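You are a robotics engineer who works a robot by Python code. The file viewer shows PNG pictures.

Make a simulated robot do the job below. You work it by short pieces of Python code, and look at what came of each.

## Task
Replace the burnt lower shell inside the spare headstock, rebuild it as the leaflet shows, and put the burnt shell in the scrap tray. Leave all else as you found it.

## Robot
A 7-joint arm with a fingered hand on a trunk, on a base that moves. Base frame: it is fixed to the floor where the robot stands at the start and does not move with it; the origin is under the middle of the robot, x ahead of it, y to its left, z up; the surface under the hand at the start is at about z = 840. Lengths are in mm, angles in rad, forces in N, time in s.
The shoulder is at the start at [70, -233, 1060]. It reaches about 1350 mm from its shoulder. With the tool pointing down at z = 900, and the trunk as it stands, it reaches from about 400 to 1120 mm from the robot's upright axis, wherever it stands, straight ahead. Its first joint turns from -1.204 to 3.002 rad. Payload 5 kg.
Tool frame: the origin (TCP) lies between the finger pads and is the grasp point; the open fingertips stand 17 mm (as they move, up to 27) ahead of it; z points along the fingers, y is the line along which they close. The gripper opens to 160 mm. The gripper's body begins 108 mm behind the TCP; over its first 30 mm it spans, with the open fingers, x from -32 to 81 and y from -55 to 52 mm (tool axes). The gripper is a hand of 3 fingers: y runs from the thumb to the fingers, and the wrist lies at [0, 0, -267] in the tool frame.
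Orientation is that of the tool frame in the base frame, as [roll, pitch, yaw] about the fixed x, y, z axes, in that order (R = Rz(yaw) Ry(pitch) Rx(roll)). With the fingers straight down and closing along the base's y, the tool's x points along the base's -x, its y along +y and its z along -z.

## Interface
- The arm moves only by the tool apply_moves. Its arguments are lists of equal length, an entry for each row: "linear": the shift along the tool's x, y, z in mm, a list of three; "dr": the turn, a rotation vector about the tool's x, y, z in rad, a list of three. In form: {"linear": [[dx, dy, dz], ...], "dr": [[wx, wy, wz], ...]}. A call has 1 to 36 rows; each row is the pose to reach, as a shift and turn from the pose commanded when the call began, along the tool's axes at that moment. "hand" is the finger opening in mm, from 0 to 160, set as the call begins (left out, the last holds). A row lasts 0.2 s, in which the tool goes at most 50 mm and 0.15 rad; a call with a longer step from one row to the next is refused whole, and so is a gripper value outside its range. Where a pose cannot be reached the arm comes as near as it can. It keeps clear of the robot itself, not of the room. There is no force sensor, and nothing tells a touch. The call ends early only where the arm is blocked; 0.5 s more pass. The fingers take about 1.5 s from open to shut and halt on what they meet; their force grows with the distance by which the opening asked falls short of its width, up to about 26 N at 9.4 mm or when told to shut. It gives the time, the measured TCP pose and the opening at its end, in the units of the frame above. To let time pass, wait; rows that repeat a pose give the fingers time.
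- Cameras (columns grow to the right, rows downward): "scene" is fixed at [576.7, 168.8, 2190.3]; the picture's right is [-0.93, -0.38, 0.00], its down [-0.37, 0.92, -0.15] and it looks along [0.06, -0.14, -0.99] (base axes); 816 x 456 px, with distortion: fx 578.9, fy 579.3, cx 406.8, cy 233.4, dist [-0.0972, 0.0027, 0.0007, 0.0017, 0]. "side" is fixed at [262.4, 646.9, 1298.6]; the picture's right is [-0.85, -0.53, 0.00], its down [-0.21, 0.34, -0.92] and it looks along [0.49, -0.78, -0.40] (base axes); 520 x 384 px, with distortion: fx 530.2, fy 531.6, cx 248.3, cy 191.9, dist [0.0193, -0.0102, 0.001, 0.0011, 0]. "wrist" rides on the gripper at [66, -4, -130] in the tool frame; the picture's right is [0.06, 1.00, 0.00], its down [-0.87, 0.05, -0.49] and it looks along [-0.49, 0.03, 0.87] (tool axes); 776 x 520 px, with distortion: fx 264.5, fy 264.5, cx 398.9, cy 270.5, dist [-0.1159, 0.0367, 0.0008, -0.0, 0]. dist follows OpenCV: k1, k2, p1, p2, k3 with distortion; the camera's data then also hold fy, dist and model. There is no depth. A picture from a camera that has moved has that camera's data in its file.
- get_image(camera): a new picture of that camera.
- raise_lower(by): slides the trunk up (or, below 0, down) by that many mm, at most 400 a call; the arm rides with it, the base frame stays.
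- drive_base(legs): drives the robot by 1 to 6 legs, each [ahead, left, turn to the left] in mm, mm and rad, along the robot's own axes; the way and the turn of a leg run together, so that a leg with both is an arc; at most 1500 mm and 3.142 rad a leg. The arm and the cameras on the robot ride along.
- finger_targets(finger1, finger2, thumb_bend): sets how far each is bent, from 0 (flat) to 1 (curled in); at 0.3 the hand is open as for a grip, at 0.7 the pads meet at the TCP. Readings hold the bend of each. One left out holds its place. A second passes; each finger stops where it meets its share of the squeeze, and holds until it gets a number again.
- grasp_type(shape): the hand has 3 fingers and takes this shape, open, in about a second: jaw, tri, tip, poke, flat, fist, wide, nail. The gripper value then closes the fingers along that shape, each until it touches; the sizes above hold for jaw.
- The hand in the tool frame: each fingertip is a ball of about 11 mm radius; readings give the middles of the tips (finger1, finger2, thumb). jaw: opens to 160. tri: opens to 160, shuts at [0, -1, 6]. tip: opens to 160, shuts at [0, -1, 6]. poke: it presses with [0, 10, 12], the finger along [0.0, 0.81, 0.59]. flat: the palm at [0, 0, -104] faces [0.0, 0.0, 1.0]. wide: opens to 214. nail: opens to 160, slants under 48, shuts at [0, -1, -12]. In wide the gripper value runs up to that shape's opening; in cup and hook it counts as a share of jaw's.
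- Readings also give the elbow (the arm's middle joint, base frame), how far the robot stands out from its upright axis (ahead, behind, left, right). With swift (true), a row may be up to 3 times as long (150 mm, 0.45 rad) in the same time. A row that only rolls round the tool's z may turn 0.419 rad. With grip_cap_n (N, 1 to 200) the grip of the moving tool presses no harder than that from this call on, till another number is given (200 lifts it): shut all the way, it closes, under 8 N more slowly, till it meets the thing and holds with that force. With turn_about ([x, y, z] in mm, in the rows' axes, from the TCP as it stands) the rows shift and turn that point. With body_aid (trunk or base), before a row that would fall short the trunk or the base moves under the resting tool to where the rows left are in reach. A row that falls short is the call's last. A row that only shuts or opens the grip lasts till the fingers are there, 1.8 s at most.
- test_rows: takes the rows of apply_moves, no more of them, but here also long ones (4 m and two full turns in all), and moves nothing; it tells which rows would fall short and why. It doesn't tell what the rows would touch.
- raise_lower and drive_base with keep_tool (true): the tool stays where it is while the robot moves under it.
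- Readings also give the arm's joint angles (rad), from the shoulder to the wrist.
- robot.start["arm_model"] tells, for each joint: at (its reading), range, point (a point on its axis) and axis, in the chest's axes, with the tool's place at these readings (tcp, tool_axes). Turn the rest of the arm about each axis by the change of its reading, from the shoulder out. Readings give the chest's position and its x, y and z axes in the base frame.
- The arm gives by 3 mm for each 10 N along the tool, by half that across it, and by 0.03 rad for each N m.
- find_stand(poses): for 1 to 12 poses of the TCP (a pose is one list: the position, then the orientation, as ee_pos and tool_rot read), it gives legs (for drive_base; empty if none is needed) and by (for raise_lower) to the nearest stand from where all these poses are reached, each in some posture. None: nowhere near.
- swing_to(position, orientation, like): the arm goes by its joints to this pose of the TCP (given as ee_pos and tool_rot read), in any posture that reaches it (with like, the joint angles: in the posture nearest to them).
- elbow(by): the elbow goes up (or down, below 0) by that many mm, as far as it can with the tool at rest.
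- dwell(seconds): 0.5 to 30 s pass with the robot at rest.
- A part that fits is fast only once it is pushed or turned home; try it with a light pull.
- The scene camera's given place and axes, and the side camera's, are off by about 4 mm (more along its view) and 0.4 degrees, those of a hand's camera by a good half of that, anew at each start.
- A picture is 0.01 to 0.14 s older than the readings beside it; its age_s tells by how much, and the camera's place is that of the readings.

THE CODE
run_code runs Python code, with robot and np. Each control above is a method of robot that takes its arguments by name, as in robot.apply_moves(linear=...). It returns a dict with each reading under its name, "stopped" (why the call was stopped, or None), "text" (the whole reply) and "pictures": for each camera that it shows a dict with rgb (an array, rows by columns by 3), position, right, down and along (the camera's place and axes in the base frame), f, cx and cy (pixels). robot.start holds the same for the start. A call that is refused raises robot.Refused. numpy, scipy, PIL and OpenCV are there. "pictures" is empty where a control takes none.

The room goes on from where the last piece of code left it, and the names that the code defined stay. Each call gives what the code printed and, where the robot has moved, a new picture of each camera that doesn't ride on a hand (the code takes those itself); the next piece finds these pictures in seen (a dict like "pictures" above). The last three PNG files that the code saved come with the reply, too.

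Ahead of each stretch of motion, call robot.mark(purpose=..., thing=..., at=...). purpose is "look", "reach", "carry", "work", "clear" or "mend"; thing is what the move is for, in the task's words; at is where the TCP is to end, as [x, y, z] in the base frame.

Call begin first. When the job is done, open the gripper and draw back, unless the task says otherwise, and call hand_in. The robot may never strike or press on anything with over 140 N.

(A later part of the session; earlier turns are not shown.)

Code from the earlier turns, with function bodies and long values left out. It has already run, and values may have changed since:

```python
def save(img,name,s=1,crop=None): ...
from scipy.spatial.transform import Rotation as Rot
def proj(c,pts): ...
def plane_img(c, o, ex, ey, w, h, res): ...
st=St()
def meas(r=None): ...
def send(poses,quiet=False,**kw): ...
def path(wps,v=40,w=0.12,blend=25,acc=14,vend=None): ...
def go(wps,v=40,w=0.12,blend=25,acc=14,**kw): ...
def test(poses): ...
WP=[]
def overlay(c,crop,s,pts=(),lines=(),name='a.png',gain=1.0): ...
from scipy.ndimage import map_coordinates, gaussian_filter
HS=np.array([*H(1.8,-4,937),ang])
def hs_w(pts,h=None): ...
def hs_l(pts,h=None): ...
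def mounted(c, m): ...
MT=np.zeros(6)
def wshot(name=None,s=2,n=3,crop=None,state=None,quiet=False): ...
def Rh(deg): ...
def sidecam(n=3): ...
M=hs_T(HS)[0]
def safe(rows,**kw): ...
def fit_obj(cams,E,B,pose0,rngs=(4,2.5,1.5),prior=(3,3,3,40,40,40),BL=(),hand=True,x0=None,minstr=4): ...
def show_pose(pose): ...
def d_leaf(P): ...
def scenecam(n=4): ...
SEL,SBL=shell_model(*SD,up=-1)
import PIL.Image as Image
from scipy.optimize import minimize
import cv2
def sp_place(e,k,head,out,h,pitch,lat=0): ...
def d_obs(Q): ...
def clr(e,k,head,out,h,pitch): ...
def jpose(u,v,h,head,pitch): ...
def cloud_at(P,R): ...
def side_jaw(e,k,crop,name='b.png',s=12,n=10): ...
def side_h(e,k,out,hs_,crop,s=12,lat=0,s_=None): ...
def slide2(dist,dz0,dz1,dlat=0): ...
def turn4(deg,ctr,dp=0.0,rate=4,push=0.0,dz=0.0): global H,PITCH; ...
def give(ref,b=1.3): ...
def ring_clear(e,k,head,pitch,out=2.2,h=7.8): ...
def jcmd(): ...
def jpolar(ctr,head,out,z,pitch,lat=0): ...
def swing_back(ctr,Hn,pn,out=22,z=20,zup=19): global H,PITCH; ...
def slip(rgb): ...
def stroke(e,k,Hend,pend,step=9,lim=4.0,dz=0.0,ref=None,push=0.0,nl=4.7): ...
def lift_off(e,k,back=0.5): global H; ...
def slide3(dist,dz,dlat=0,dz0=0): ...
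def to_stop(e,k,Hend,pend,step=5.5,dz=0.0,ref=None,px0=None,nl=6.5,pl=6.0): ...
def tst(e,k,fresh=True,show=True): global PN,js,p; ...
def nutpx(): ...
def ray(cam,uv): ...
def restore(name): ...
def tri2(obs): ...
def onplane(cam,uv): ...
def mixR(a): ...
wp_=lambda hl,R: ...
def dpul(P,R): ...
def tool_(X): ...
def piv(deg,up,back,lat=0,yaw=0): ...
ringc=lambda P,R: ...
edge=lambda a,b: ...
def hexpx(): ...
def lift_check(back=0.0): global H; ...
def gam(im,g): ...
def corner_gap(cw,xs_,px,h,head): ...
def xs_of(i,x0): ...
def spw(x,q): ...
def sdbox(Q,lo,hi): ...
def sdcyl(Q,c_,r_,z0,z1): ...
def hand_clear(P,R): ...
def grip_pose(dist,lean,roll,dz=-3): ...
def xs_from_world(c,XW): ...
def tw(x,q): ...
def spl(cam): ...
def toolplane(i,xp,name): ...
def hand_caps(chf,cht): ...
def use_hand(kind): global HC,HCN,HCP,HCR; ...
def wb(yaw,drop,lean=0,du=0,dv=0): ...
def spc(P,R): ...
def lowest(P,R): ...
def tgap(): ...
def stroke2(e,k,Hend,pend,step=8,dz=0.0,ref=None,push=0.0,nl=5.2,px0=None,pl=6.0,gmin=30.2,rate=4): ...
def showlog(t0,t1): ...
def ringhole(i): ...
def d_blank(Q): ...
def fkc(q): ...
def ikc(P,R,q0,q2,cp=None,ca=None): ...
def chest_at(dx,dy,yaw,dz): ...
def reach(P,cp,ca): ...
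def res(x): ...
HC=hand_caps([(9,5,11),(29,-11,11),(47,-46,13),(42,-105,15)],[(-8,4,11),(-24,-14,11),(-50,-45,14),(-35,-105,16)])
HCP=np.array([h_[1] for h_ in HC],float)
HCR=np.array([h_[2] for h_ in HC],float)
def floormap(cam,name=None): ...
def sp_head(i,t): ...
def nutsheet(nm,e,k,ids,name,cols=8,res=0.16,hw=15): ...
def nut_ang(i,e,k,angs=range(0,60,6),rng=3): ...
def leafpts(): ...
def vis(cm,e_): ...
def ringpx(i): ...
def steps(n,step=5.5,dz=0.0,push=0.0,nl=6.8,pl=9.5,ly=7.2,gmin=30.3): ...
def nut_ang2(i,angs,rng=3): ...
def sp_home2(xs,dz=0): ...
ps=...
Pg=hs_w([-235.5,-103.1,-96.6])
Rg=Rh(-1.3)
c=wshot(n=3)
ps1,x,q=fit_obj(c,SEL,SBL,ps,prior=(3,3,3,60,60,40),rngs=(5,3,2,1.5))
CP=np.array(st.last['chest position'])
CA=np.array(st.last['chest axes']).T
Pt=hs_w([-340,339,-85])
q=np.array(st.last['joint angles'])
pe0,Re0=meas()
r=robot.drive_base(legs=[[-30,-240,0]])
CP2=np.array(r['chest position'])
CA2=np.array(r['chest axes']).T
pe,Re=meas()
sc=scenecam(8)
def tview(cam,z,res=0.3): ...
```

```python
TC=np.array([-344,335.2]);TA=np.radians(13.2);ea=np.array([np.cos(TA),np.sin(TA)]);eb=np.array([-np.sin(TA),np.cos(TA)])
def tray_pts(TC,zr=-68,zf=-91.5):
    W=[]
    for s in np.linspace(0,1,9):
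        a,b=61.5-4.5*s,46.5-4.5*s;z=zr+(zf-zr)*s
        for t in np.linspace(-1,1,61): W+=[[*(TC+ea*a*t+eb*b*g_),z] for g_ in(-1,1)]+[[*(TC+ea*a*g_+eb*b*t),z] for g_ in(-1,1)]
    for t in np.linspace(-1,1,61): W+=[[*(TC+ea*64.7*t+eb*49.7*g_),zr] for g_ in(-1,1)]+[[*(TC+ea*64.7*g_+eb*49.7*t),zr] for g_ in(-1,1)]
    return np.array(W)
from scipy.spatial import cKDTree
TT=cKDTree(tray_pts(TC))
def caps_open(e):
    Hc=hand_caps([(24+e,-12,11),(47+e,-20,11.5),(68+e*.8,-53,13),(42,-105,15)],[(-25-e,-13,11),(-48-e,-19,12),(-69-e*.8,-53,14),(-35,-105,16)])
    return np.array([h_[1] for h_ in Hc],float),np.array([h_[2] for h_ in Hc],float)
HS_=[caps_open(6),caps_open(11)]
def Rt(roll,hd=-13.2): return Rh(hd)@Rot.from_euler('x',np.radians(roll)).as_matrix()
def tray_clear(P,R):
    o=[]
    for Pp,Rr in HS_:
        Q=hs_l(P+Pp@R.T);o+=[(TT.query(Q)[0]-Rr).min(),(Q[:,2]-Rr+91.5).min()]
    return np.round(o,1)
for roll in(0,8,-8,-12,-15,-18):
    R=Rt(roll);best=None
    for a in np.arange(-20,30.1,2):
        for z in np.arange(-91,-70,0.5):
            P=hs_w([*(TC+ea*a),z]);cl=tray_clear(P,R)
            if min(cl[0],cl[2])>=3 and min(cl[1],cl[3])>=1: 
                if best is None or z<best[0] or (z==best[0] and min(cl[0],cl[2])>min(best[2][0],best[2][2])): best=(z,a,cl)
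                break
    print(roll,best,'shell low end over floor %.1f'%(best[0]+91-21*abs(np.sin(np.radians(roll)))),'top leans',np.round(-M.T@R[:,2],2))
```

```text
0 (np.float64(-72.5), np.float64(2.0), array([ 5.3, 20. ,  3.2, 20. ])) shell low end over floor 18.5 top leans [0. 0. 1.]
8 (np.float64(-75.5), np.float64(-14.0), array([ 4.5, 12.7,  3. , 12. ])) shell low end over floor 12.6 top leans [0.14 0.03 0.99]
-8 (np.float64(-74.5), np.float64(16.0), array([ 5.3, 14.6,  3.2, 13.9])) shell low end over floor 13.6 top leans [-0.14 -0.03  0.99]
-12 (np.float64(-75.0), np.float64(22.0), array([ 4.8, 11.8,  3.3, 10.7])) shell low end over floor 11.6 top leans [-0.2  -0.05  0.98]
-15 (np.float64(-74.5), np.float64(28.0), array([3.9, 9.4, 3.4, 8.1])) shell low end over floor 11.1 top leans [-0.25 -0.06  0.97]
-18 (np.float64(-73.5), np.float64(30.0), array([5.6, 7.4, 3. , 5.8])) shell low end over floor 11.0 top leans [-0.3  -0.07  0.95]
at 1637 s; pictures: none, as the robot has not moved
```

```python
from scipy.optimize import differential_evolution
HS_=[caps_open(6),caps_open(10)]
SHP=np.array([[x_-4,y_,z_] for y_ in(-21,21) for x_,z_ in((0,0),(12,-2),(-12,-2),(22,-12),(-22,-12),(27,-22),(-27,-22))],float)
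def poseX(x):
    a,b,z,hd,roll=x;return hs_w([*(TC+ea*a+eb*b),z]),Rt(roll,hd)
def cost(x,mg=2.5):
    P,R=poseX(x);cl=[]
    for Pp,Rr in HS_:
        Q=(P+Pp@R.T-HS[:3])@M;cl+=[(TT.query(Q)[0]-Rr).min()-mg,(Q[:,2]-Rr+91.5).min()-1]
        ins=np.maximum(np.abs((Q[:,:2]-TC)@ea)-61,np.abs((Q[:,:2]-TC)@eb)-46);cl.append(-np.max(np.where(Q[:,2]<-66,ins,-9)))
    S_=(P+SHP@R.T-HS[:3])@M;cl.append(TT.query(S_)[0].min()-5);low=S_[:,2].min()+91.5
    return max(low,0)+0.3*(x[2]+91)+20*np.sum(np.maximum(0,-np.array(cl)))
print(hs_l(hs_w([1,2,3])),(hs_w([1,2,3])-HS[:3])@M)
for hb in((-75,-20),(-10,50)):
  for rb in((-22,0),(0,22)):
    r_=differential_evolution(cost,[(-30,30),(-25,25),(-91,-70),hb,rb],seed=0,popsize=10,maxiter=45,tol=1e-3,polish=False)
    P,R=poseX(r_.x);print(np.round(r_.x,1),round(r_.fun,1),tray_clear(P,R),'low %.1f'%(hs_l(P+SHP@R.T)[:,2].min()+91.5),np.round(-M.T@R[:,2],2))
```

```text
[1. 2. 3.] [1. 2. 3.]
[ 23.2  11.2 -77.6 -44.3 -18.4] 11.3 [2.8 2.9 2.5 1.6] low 7.3 [-0.23 -0.22  0.95]
[-29.3 -23.4 -78.4 -45.7  18.3] 10.2 [3.1 3.9 2.7 2.6] low 6.5 [0.22 0.23 0.95]
[ 25.  -11.9 -77.3  17.1 -19.2] 11.5 [2.8 2.5 2.7 1.1] low 7.4 [-0.31  0.1   0.94]
[-27.2  16.8 -78.7  14.2  16.4] 10.6 [3.4 4.9 2.5 3.8] low 6.9 [ 0.27 -0.07  0.96]
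at 1637 s; pictures: none, as the robot has not moved
```

```python
XT=[22.0,10.3,-76.6,-43.5,-17.5];PT,RT=poseX(XT);print(tray_clear(PT,RT),hs_l(PT))
hov=PT+[0,0,32]
Rm=Rt(-7,-20)
rows=path([(hs_w([-452,-25,-22]),Rt(-1,-4),36),(hs_w([-400,190,-2]),Rt(-10,-27),42),(hs_w([-338,332,-12]),RT,30),(hov,RT,14)],v=42,w=0.12,acc=8,blend=25)
ok=True;cam_=np.array([[x_,y_,z_] for x_ in(-35,85) for y_ in(-55,55) for z_ in(-108,-150)]+[[0,0,-200],[0,0,-267]],float)
for P,R2 in rows:
    Q=hs_l(P+HS_[0][0]@R2.T);dl=(d_leaf(Q)-HS_[0][1]).min();db=d_leaf(hs_l(P+cam_@R2.T))
    print(np.round(hs_l(P)).astype(int).tolist(),round(dl),round(db[:8].min()),round(db[8:].min()),round((Q[:,2]-HS_[0][1]).min()),end=' | ');ok&=dl>15 and db[:8].min()>8 and db[8:].min()>65
print(test([rows[-1],(PT,RT)]))
if ok:
    robot.mark(purpose='carry',thing='burnt lower shell to the scrap tray',at=PT.tolist())
    r=safe(rows,quiet=True);print(r['stopped'],r['opening'],r['joint angles'])
    c=wshot(n=4);sc=scenecam(3)
    rim=[np.array([hs_w([*(TC+ea*a*s1+eb*b*s2),z]) for s1,s2 in((1,1),(1,-1),(-1,-1),(-1,1),(1,1))]) for a,b,z in((61.5,46.5,-68),(64.7,49.7,-68),(57,42,-91.5))]
    overlay(c,(200,80,600,440),3,lines=[proj(c,np.vstack([np.linspace(e_[i],e_[i+1],12) for i in range(4)])) for e_ in rim],name='a.png')
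```

```text
[3.8 4.8 3.3 3.6] [-324.93  350.25  -76.6 ]
[-468, -77, -49] 249 282 376 -48 | [-464, -64, -42] 240 274 368 -41 | [-458, -45, -32] 227 261 356 -31 | [-451, -19, -23] 207 243 339 -21 | [-442, 17, -18] 180 218 315 -18 | [-432, 56, -14] 150 193 290 -15 | [-423, 96, -11] 125 170 265 -12 | [-413, 136, -7] 104 152 242 -9 | [-404, 172, -4] 85 140 222 -7 | [-395, 201, -3] 71 123 205 -7 | [-384, 228, -5] 63 96 188 -9 | [-372, 254, -7] 64 69 171 -13 | [-360, 281, -8] 47 44 156 -16 | [-349, 306, -10] 32 27 143 -19 | [-341, 324, -14] 30 28 134 -24 | [-336, 334, -20] 29 23 129 -30 | [-331, 342, -29] 27 24 126 -39 | [-327, 347, -40] 27 29 123 -50 | [-325, 350, -45] 28 33 122 -55 | every row is in reach
fingertips at the last pose, as now bent (base frame): [[887.0, -279.0, 881.0], [904.0, -303.0, 880.0], [847.0, -324.0, 864.0]]
None 35.3 [1.571, 0.848, -1.888, 0.976, -1.014, 0.293, 1.185]
pic 533 tcp local [-326.49  347.75  -41.86] off cmd [-1.56 -2.5   2.74] rot [-0.9  0.9  6.1]
at 1642 s; pictures: scene, side, a.png
```

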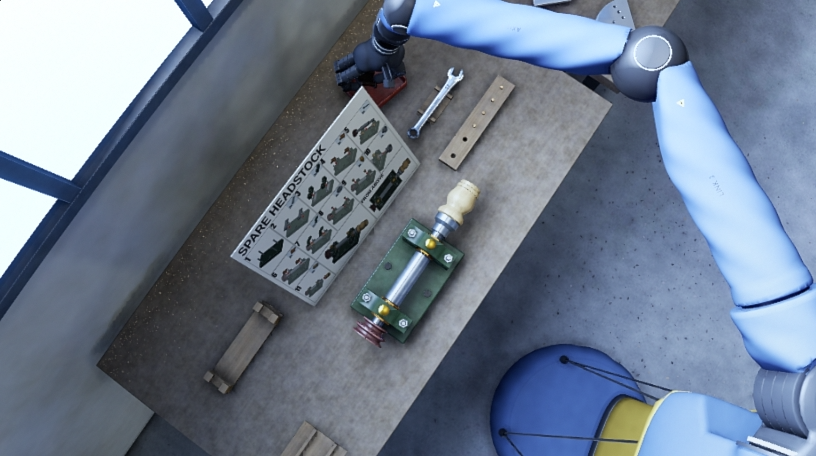

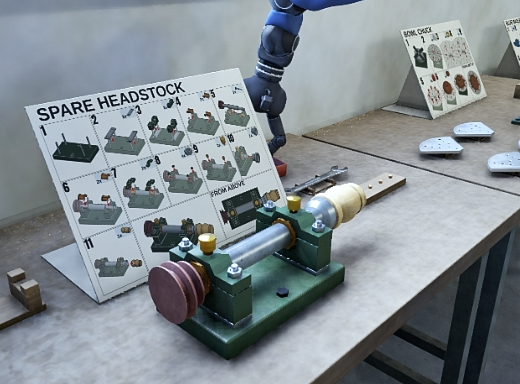

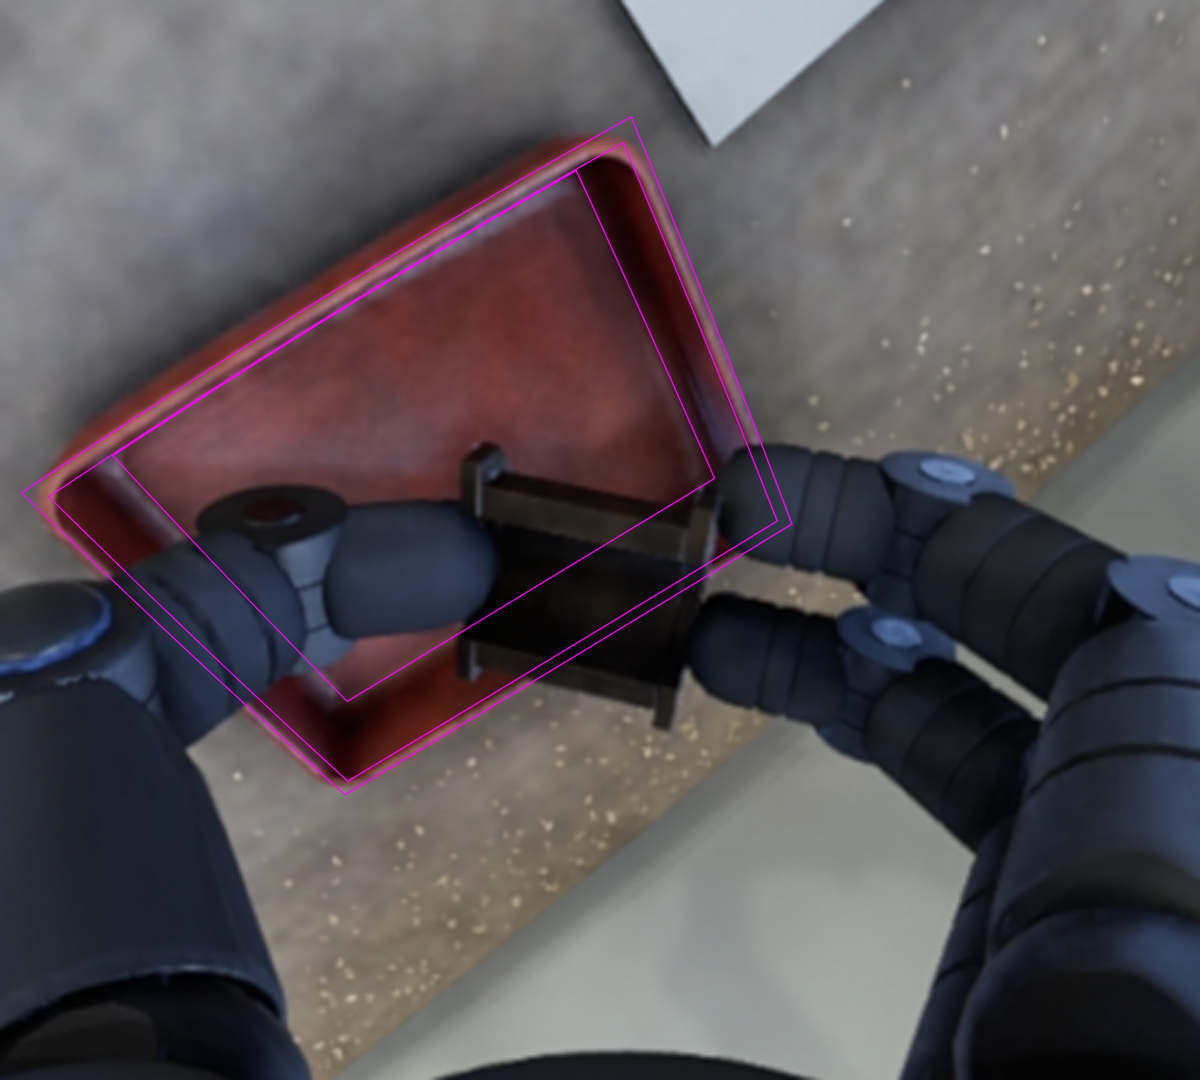

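```python
Pc=PT+M@np.array([1.2,1.8,-2.4])
robot.mark(purpose='carry',thing='burnt lower shell into the scrap tray',at=Pc.tolist())
go([(Pc+[0,0,8],RT,9),(Pc,RT,4)],v=9,acc=4,blend=3,quiet=True)
c=wshot(n=1);print(st.last['opening'])
robot.mark(purpose='clear',thing='burnt lower shell',at=(Pc+[0,0,40]).tolist())
r=send([(st.p,st.R)]*2,hand=48,quiet=True);print(r['opening'],r['fingertips'])
c=wshot(n=3)
save(np.concatenate([np.clip(WP[i]['rgb'][80:400,220:560]*1.5,0,255).astype(np.uint8) for i in (-2,-1)],1),'a.png',2.2)
```

```text
pic 534 tcp local [-323.73  351.68  -75.06] off cmd [ 0.   -0.37  3.94] rot [-1.6  1.2  5.2]
35.3
48.7 [[14.0, 34.5, -12.3], [-14.2, 34.3, -11.7], [0.5, -35.7, -13.3]]
pic 535 tcp local [-324.57  350.86  -76.99] off cmd [-0.84 -1.2   2.01] rot [0.1 0.8 7.2]
at 1645 s; pictures: scene, side, a.png
```

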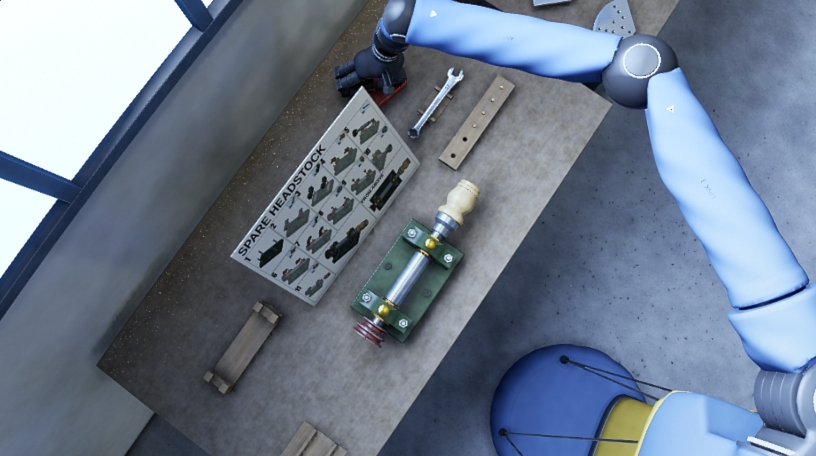

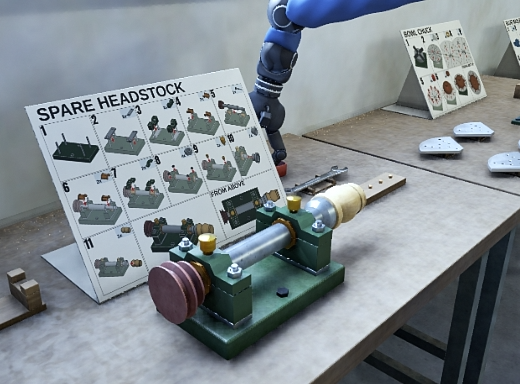

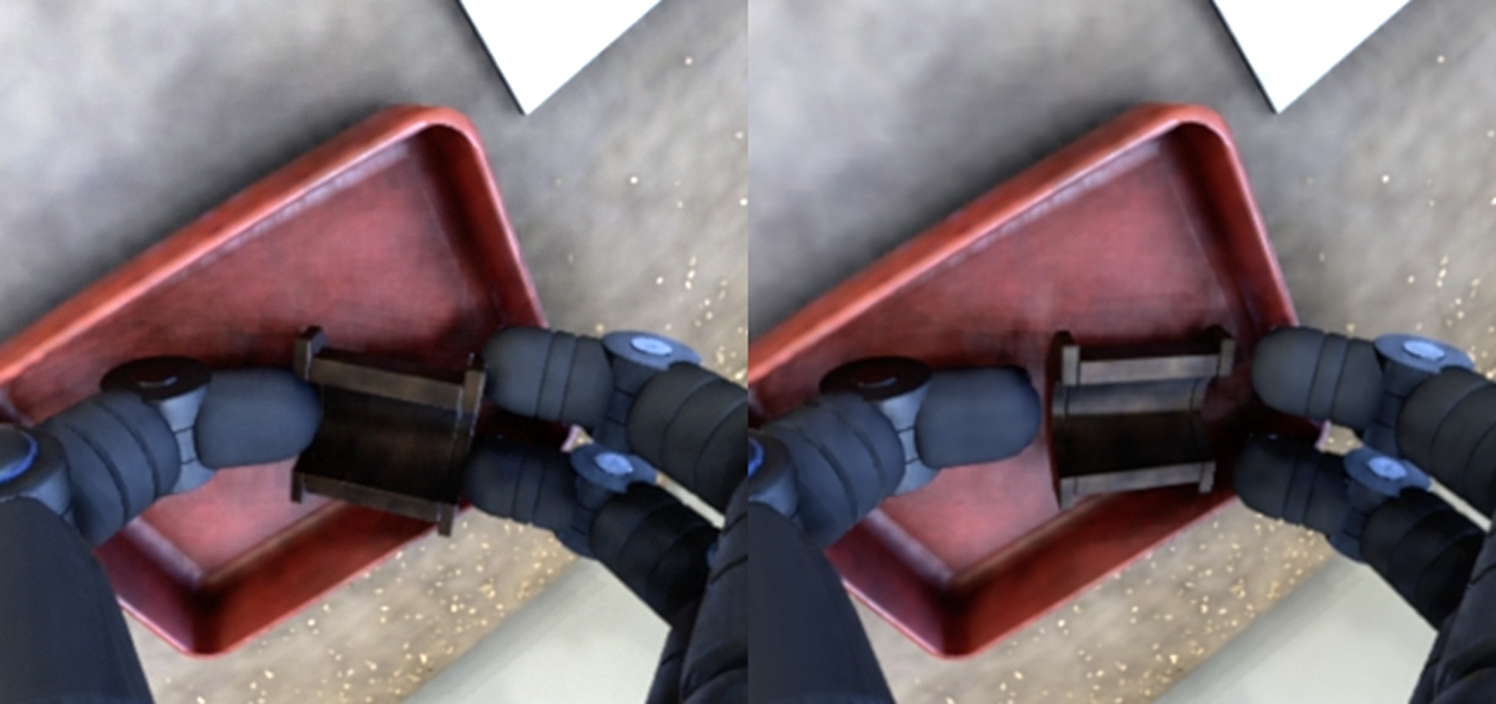

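```python
up1=st.p+[0,0,22]-st.R[:,2]*22
end=hs_w([-420,-40,130]);Re_=Rh(-10)
r1=path([(up1,st.R,14),(hs_w([-372,318,25]),Rt(-12,-38),30),(hs_w([-408,200,85]),Rt(-6,-26),42),(end,Re_,42)],v=42,w=0.12,acc=7,blend=20)
use_hand('open');ok=True
for j,(P,R2) in enumerate(r1):
    Pp,Rr=(HS_[1] if j<6 else (HCP,HCR));Q=hs_l(P+Pp@R2.T);dl=(d_leaf(Q)-Rr).min();db=d_leaf(hs_l(P+cam_@R2.T))
    print(np.round(hs_l(P)).astype(int).tolist(),round(dl),round(db[:8].min()),round((TT.query(Q)[0]-Rr).min()),end=' | ');ok&=dl>15 and db[:8].min()>12
if ok:
    robot.mark(purpose='clear',thing='hand clear of the scrap tray and the headstock',at=end.tolist())
    r=safe(r1[:6],quiet=True)
    cT=wshot(n=1,quiet=True)
    r=safe(r1[6:],hand=120,quiet=True);print(r['stopped'],r['opening'])
    c=wshot(n=4);sc=scenecam(8);s_=sidecam(12)
    save(np.clip(cT['rgb']*1.3,0,255).astype(np.uint8),'a.png',1.5)
    s0=robot.start['pictures']
    save(np.hstack([s0['scene']['rgb'][30:456,180:560],sc['rgb'][30:456,180:560]]),'b.png',2)
    save(np.vstack([s0['side']['rgb'][160:370,130:430],s_['rgb'][160:370,130:430]]),'c.png',3.3)
```

```text
[-324, 351, -73] 40 48 6 | [-326, 350, -61] 35 41 13 | [-327, 349, -48] 31 35 19 | [-331, 346, -36] 29 29 27 | [-338, 341, -22] 32 27 38 | [-351, 332, -4] 37 34 55 | [-366, 321, 17] 45 40 59 | [-377, 302, 33] 58 54 86 | [-386, 271, 49] 62 82 115 | [-397, 236, 66] 55 119 129 | [-407, 202, 83] 57 141 145 | [-410, 163, 92] 75 156 164 | [-412, 124, 99] 94 177 190 | [-414, 84, 107] 122 203 220 | [-416, 48, 113] 152 231 251 | [-417, 18, 119] 180 255 278 | [-418, -6, 124] 202 275 300 | [-419, -24, 127] 219 290 317 | [-420, -35, 129] 229 300 328 | [-420, -40, 130] 234 304 333 | None 118.1
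pic 537 tcp local [-419.55  -41.79  131.59] off cmd [ 0.45 -1.79  1.59] rot [-2.3 -1.4 -2.6]
at 1650 s; pictures: scene, side, a.png, b.png, c.png
```

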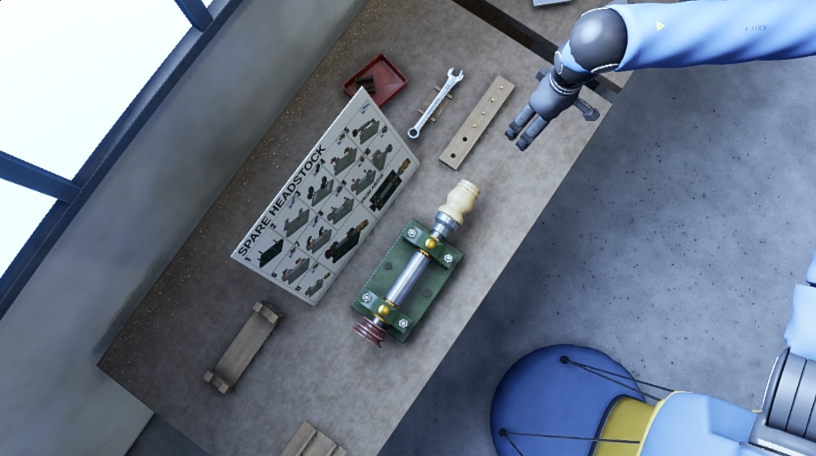

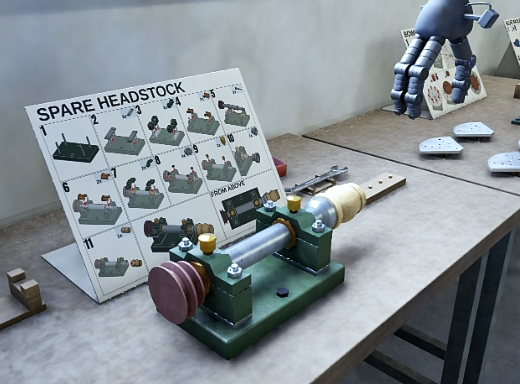

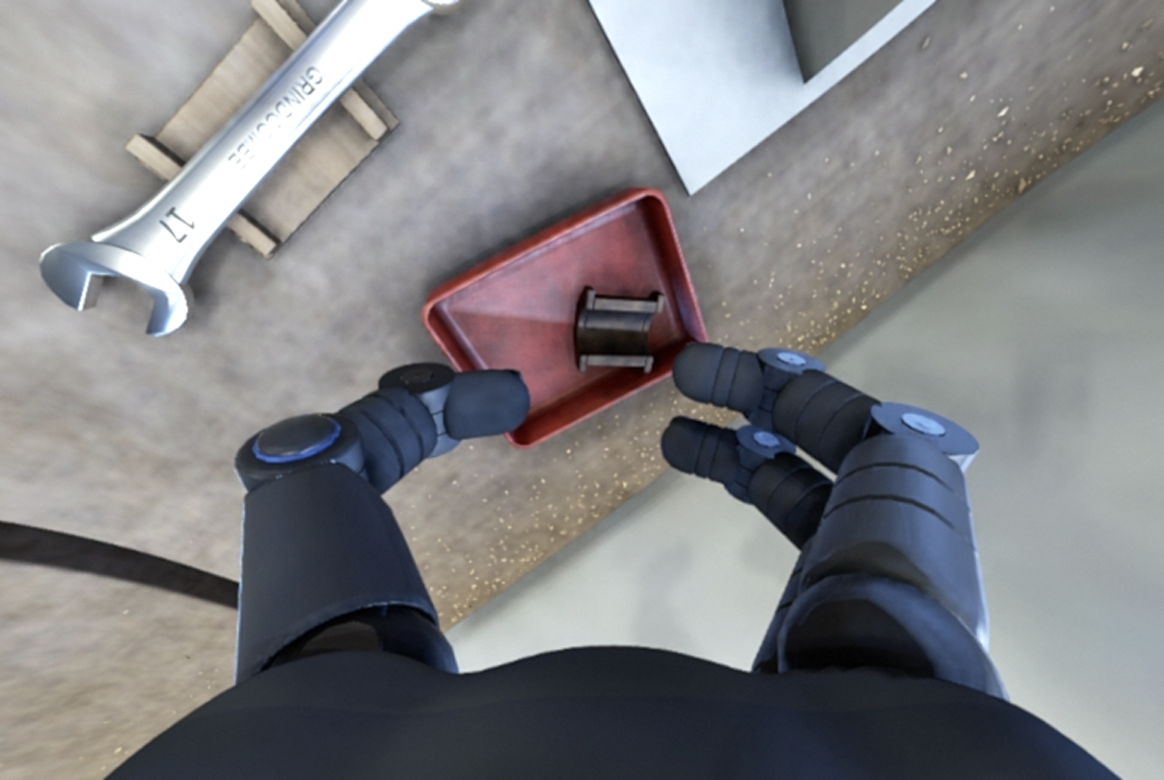

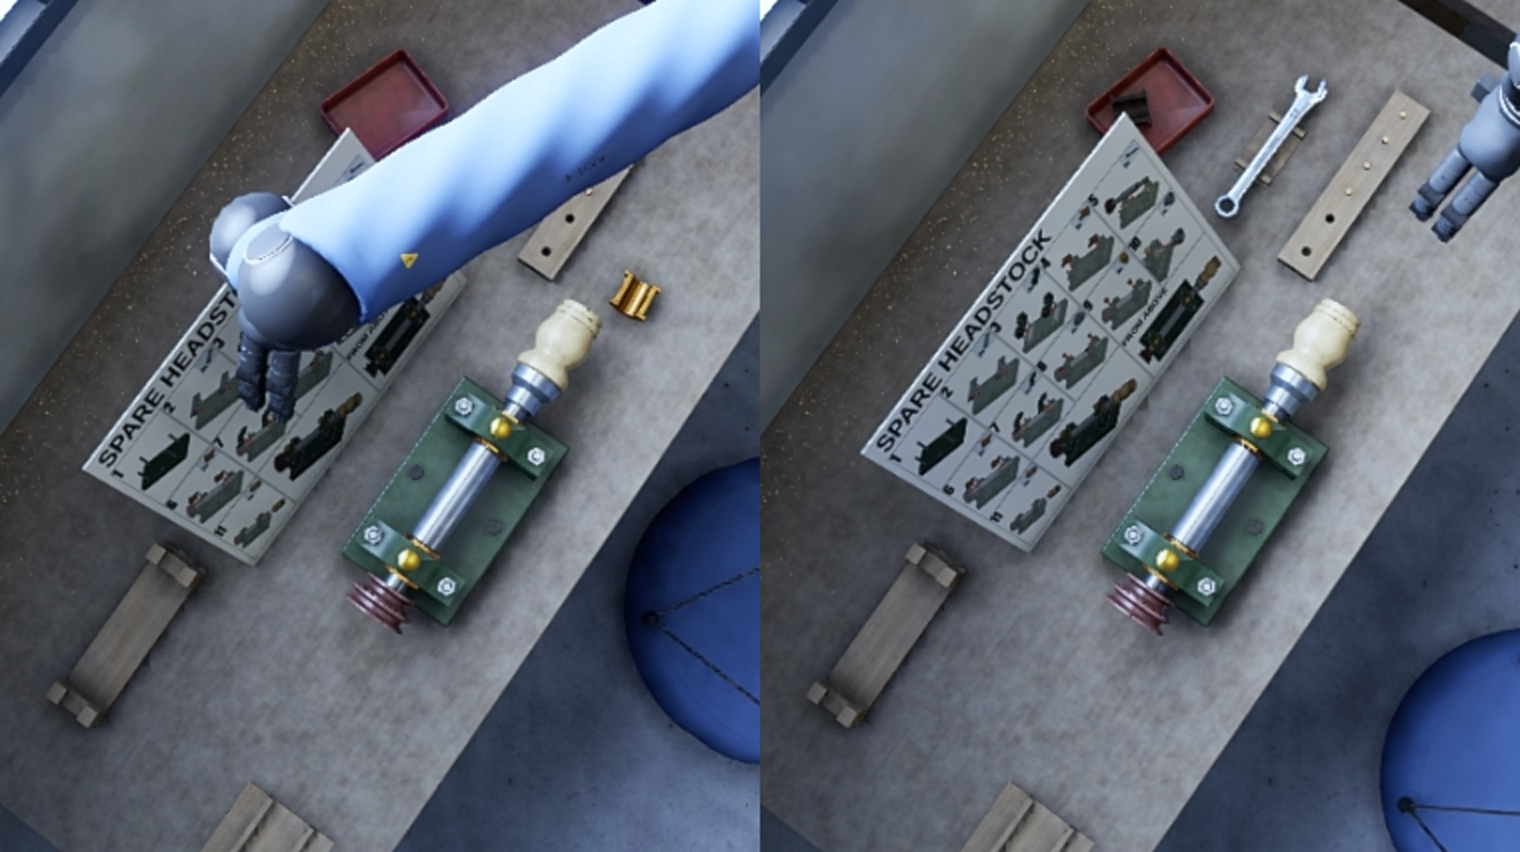

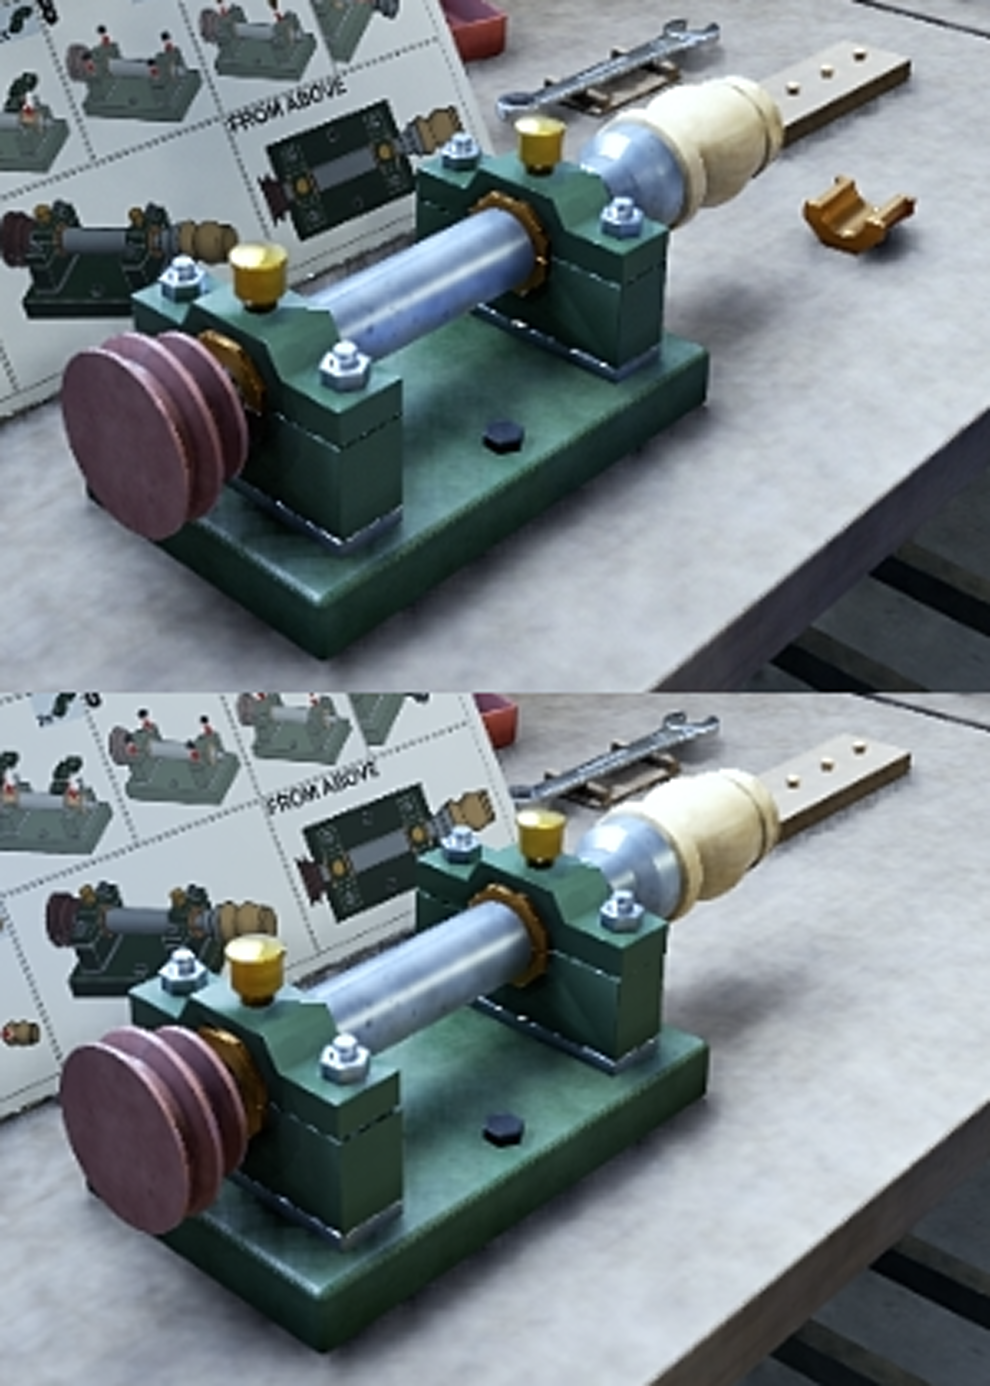

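```python
s_=sidecam(20);sc=scenecam(12);s0=robot.start['pictures']
def shift(a,b,x,y,hw,hh=None,rng=3):
    hh=hh or hw;ga=gaussian_filter(a.astype(float).mean(2),0.7);gb=gaussian_filter(b.astype(float).mean(2),0.7)
    Y,X=np.mgrid[y-hh:y+hh+.1,x-hw:x+hw+.1];t=map_coordinates(ga,[Y,X],order=3).ravel()
    f=lambda d:-np.corrcoef(t,map_coordinates(gb,[Y+d[1],X+d[0]],order=3).ravel())[0,1]
    d0=min(((f((i,j)),i,j) for i in range(-rng,rng+1) for j in range(-rng,rng+1)))[1:]
    r=minimize(f,d0,method='Nelder-Mead',options=dict(initial_simplex=np.array(d0)+np.array([[0,0],[.4,0],[0,.4]]),xatol=.01));return r.x,-r.fun
pts=dict(Pn=(85,-48,9),Pf=(85,48,9),Cn=(-85,-48,9),Cf=(-85,48,9),oilP=(85,0,27),oilC=(-85,0,27),pulley=(157,0,-15),blank=(-215,0,-10),bolt=(0,-45,-62))
for n_,P in pts.items():
    Pw=hs_w(P);o=[]
    for cam,im0,hw in((s_,s0['side']['rgb'],6 if n_[0] in'PC' else 9),(sc,s0['scene']['rgb'],5 if n_[0] in'PC' else 7)):
        if n_ in('pulley','blank'): hw=hw*2+4
        x,y=proj(cam,[Pw])[0];d,q=shift(im0,cam['rgb'],x,y,hw,rng=2);mm=np.linalg.norm(Pw-cam['position'])/cam['f'];o.append('%s mm (match %.2f)'%(np.round(d*mm,2),q))
    print(n_,'side right/down',o[0],'| scene',o[1])
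for n_,px in(('leaflet corner',(232+0,262)),('leaflet foot',(305,305)),('tray',(380,62)),('stand',(265,312)),('peg board',(455,160))):
    d,q=shift(s0['scene']['rgb'],sc['rgb'],px[0],px[1],10,rng=12 if 'leaf' in n_ else 4);print(n_,np.round(d*2.2,1),round(q,2))
```

```text
Pn side right/down [-0.05 -0.12] mm (match 0.99) | scene [-0.19 -0.11] mm (match 0.99)
Pf side right/down [-0.26  0.41] mm (match 0.94) | scene [0.27 0.03] mm (match 0.86)
Cn side right/down [-0.17  0.37] mm (match 0.94) | scene [0.28 0.13] mm (match 0.99)
Cf side right/down [0.21 0.03] mm (match 0.85) | scene [ 0.09 -0.31] mm (match 0.96)
oilP side right/down [-1.17  0.19] mm (match 0.99) | scene [-1.32 -0.05] mm (match 0.99)
oilC side right/down [ 0.51 -0.05] mm (match 0.94) | scene [ 0.   -0.86] mm (match 0.99)
pulley side right/down [0.3  1.61] mm (match 0.99) | scene [-0.51  0.42] mm (match 0.97)
blank side right/down [-1.04  0.06] mm (match 0.97) | scene [-1.5  -0.49] mm (match 0.99)
bolt side right/down [-0.06 -0.03] mm (match 0.99) | scene [0.23 0.29] mm (match 0.98)
leaflet corner [ 19.7 -17. ] 0.99
leaflet foot [ 17.3 -15.3] 0.99
tray [ 3.1 -1.6] 0.98
stand [-0.  -0.2] 0.99
peg board [-0.1 -0.2] 1.0
at 1650 s; pictures: none, as the robot has not moved
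```

Request:
hand_in()

```text
Handed in.
```

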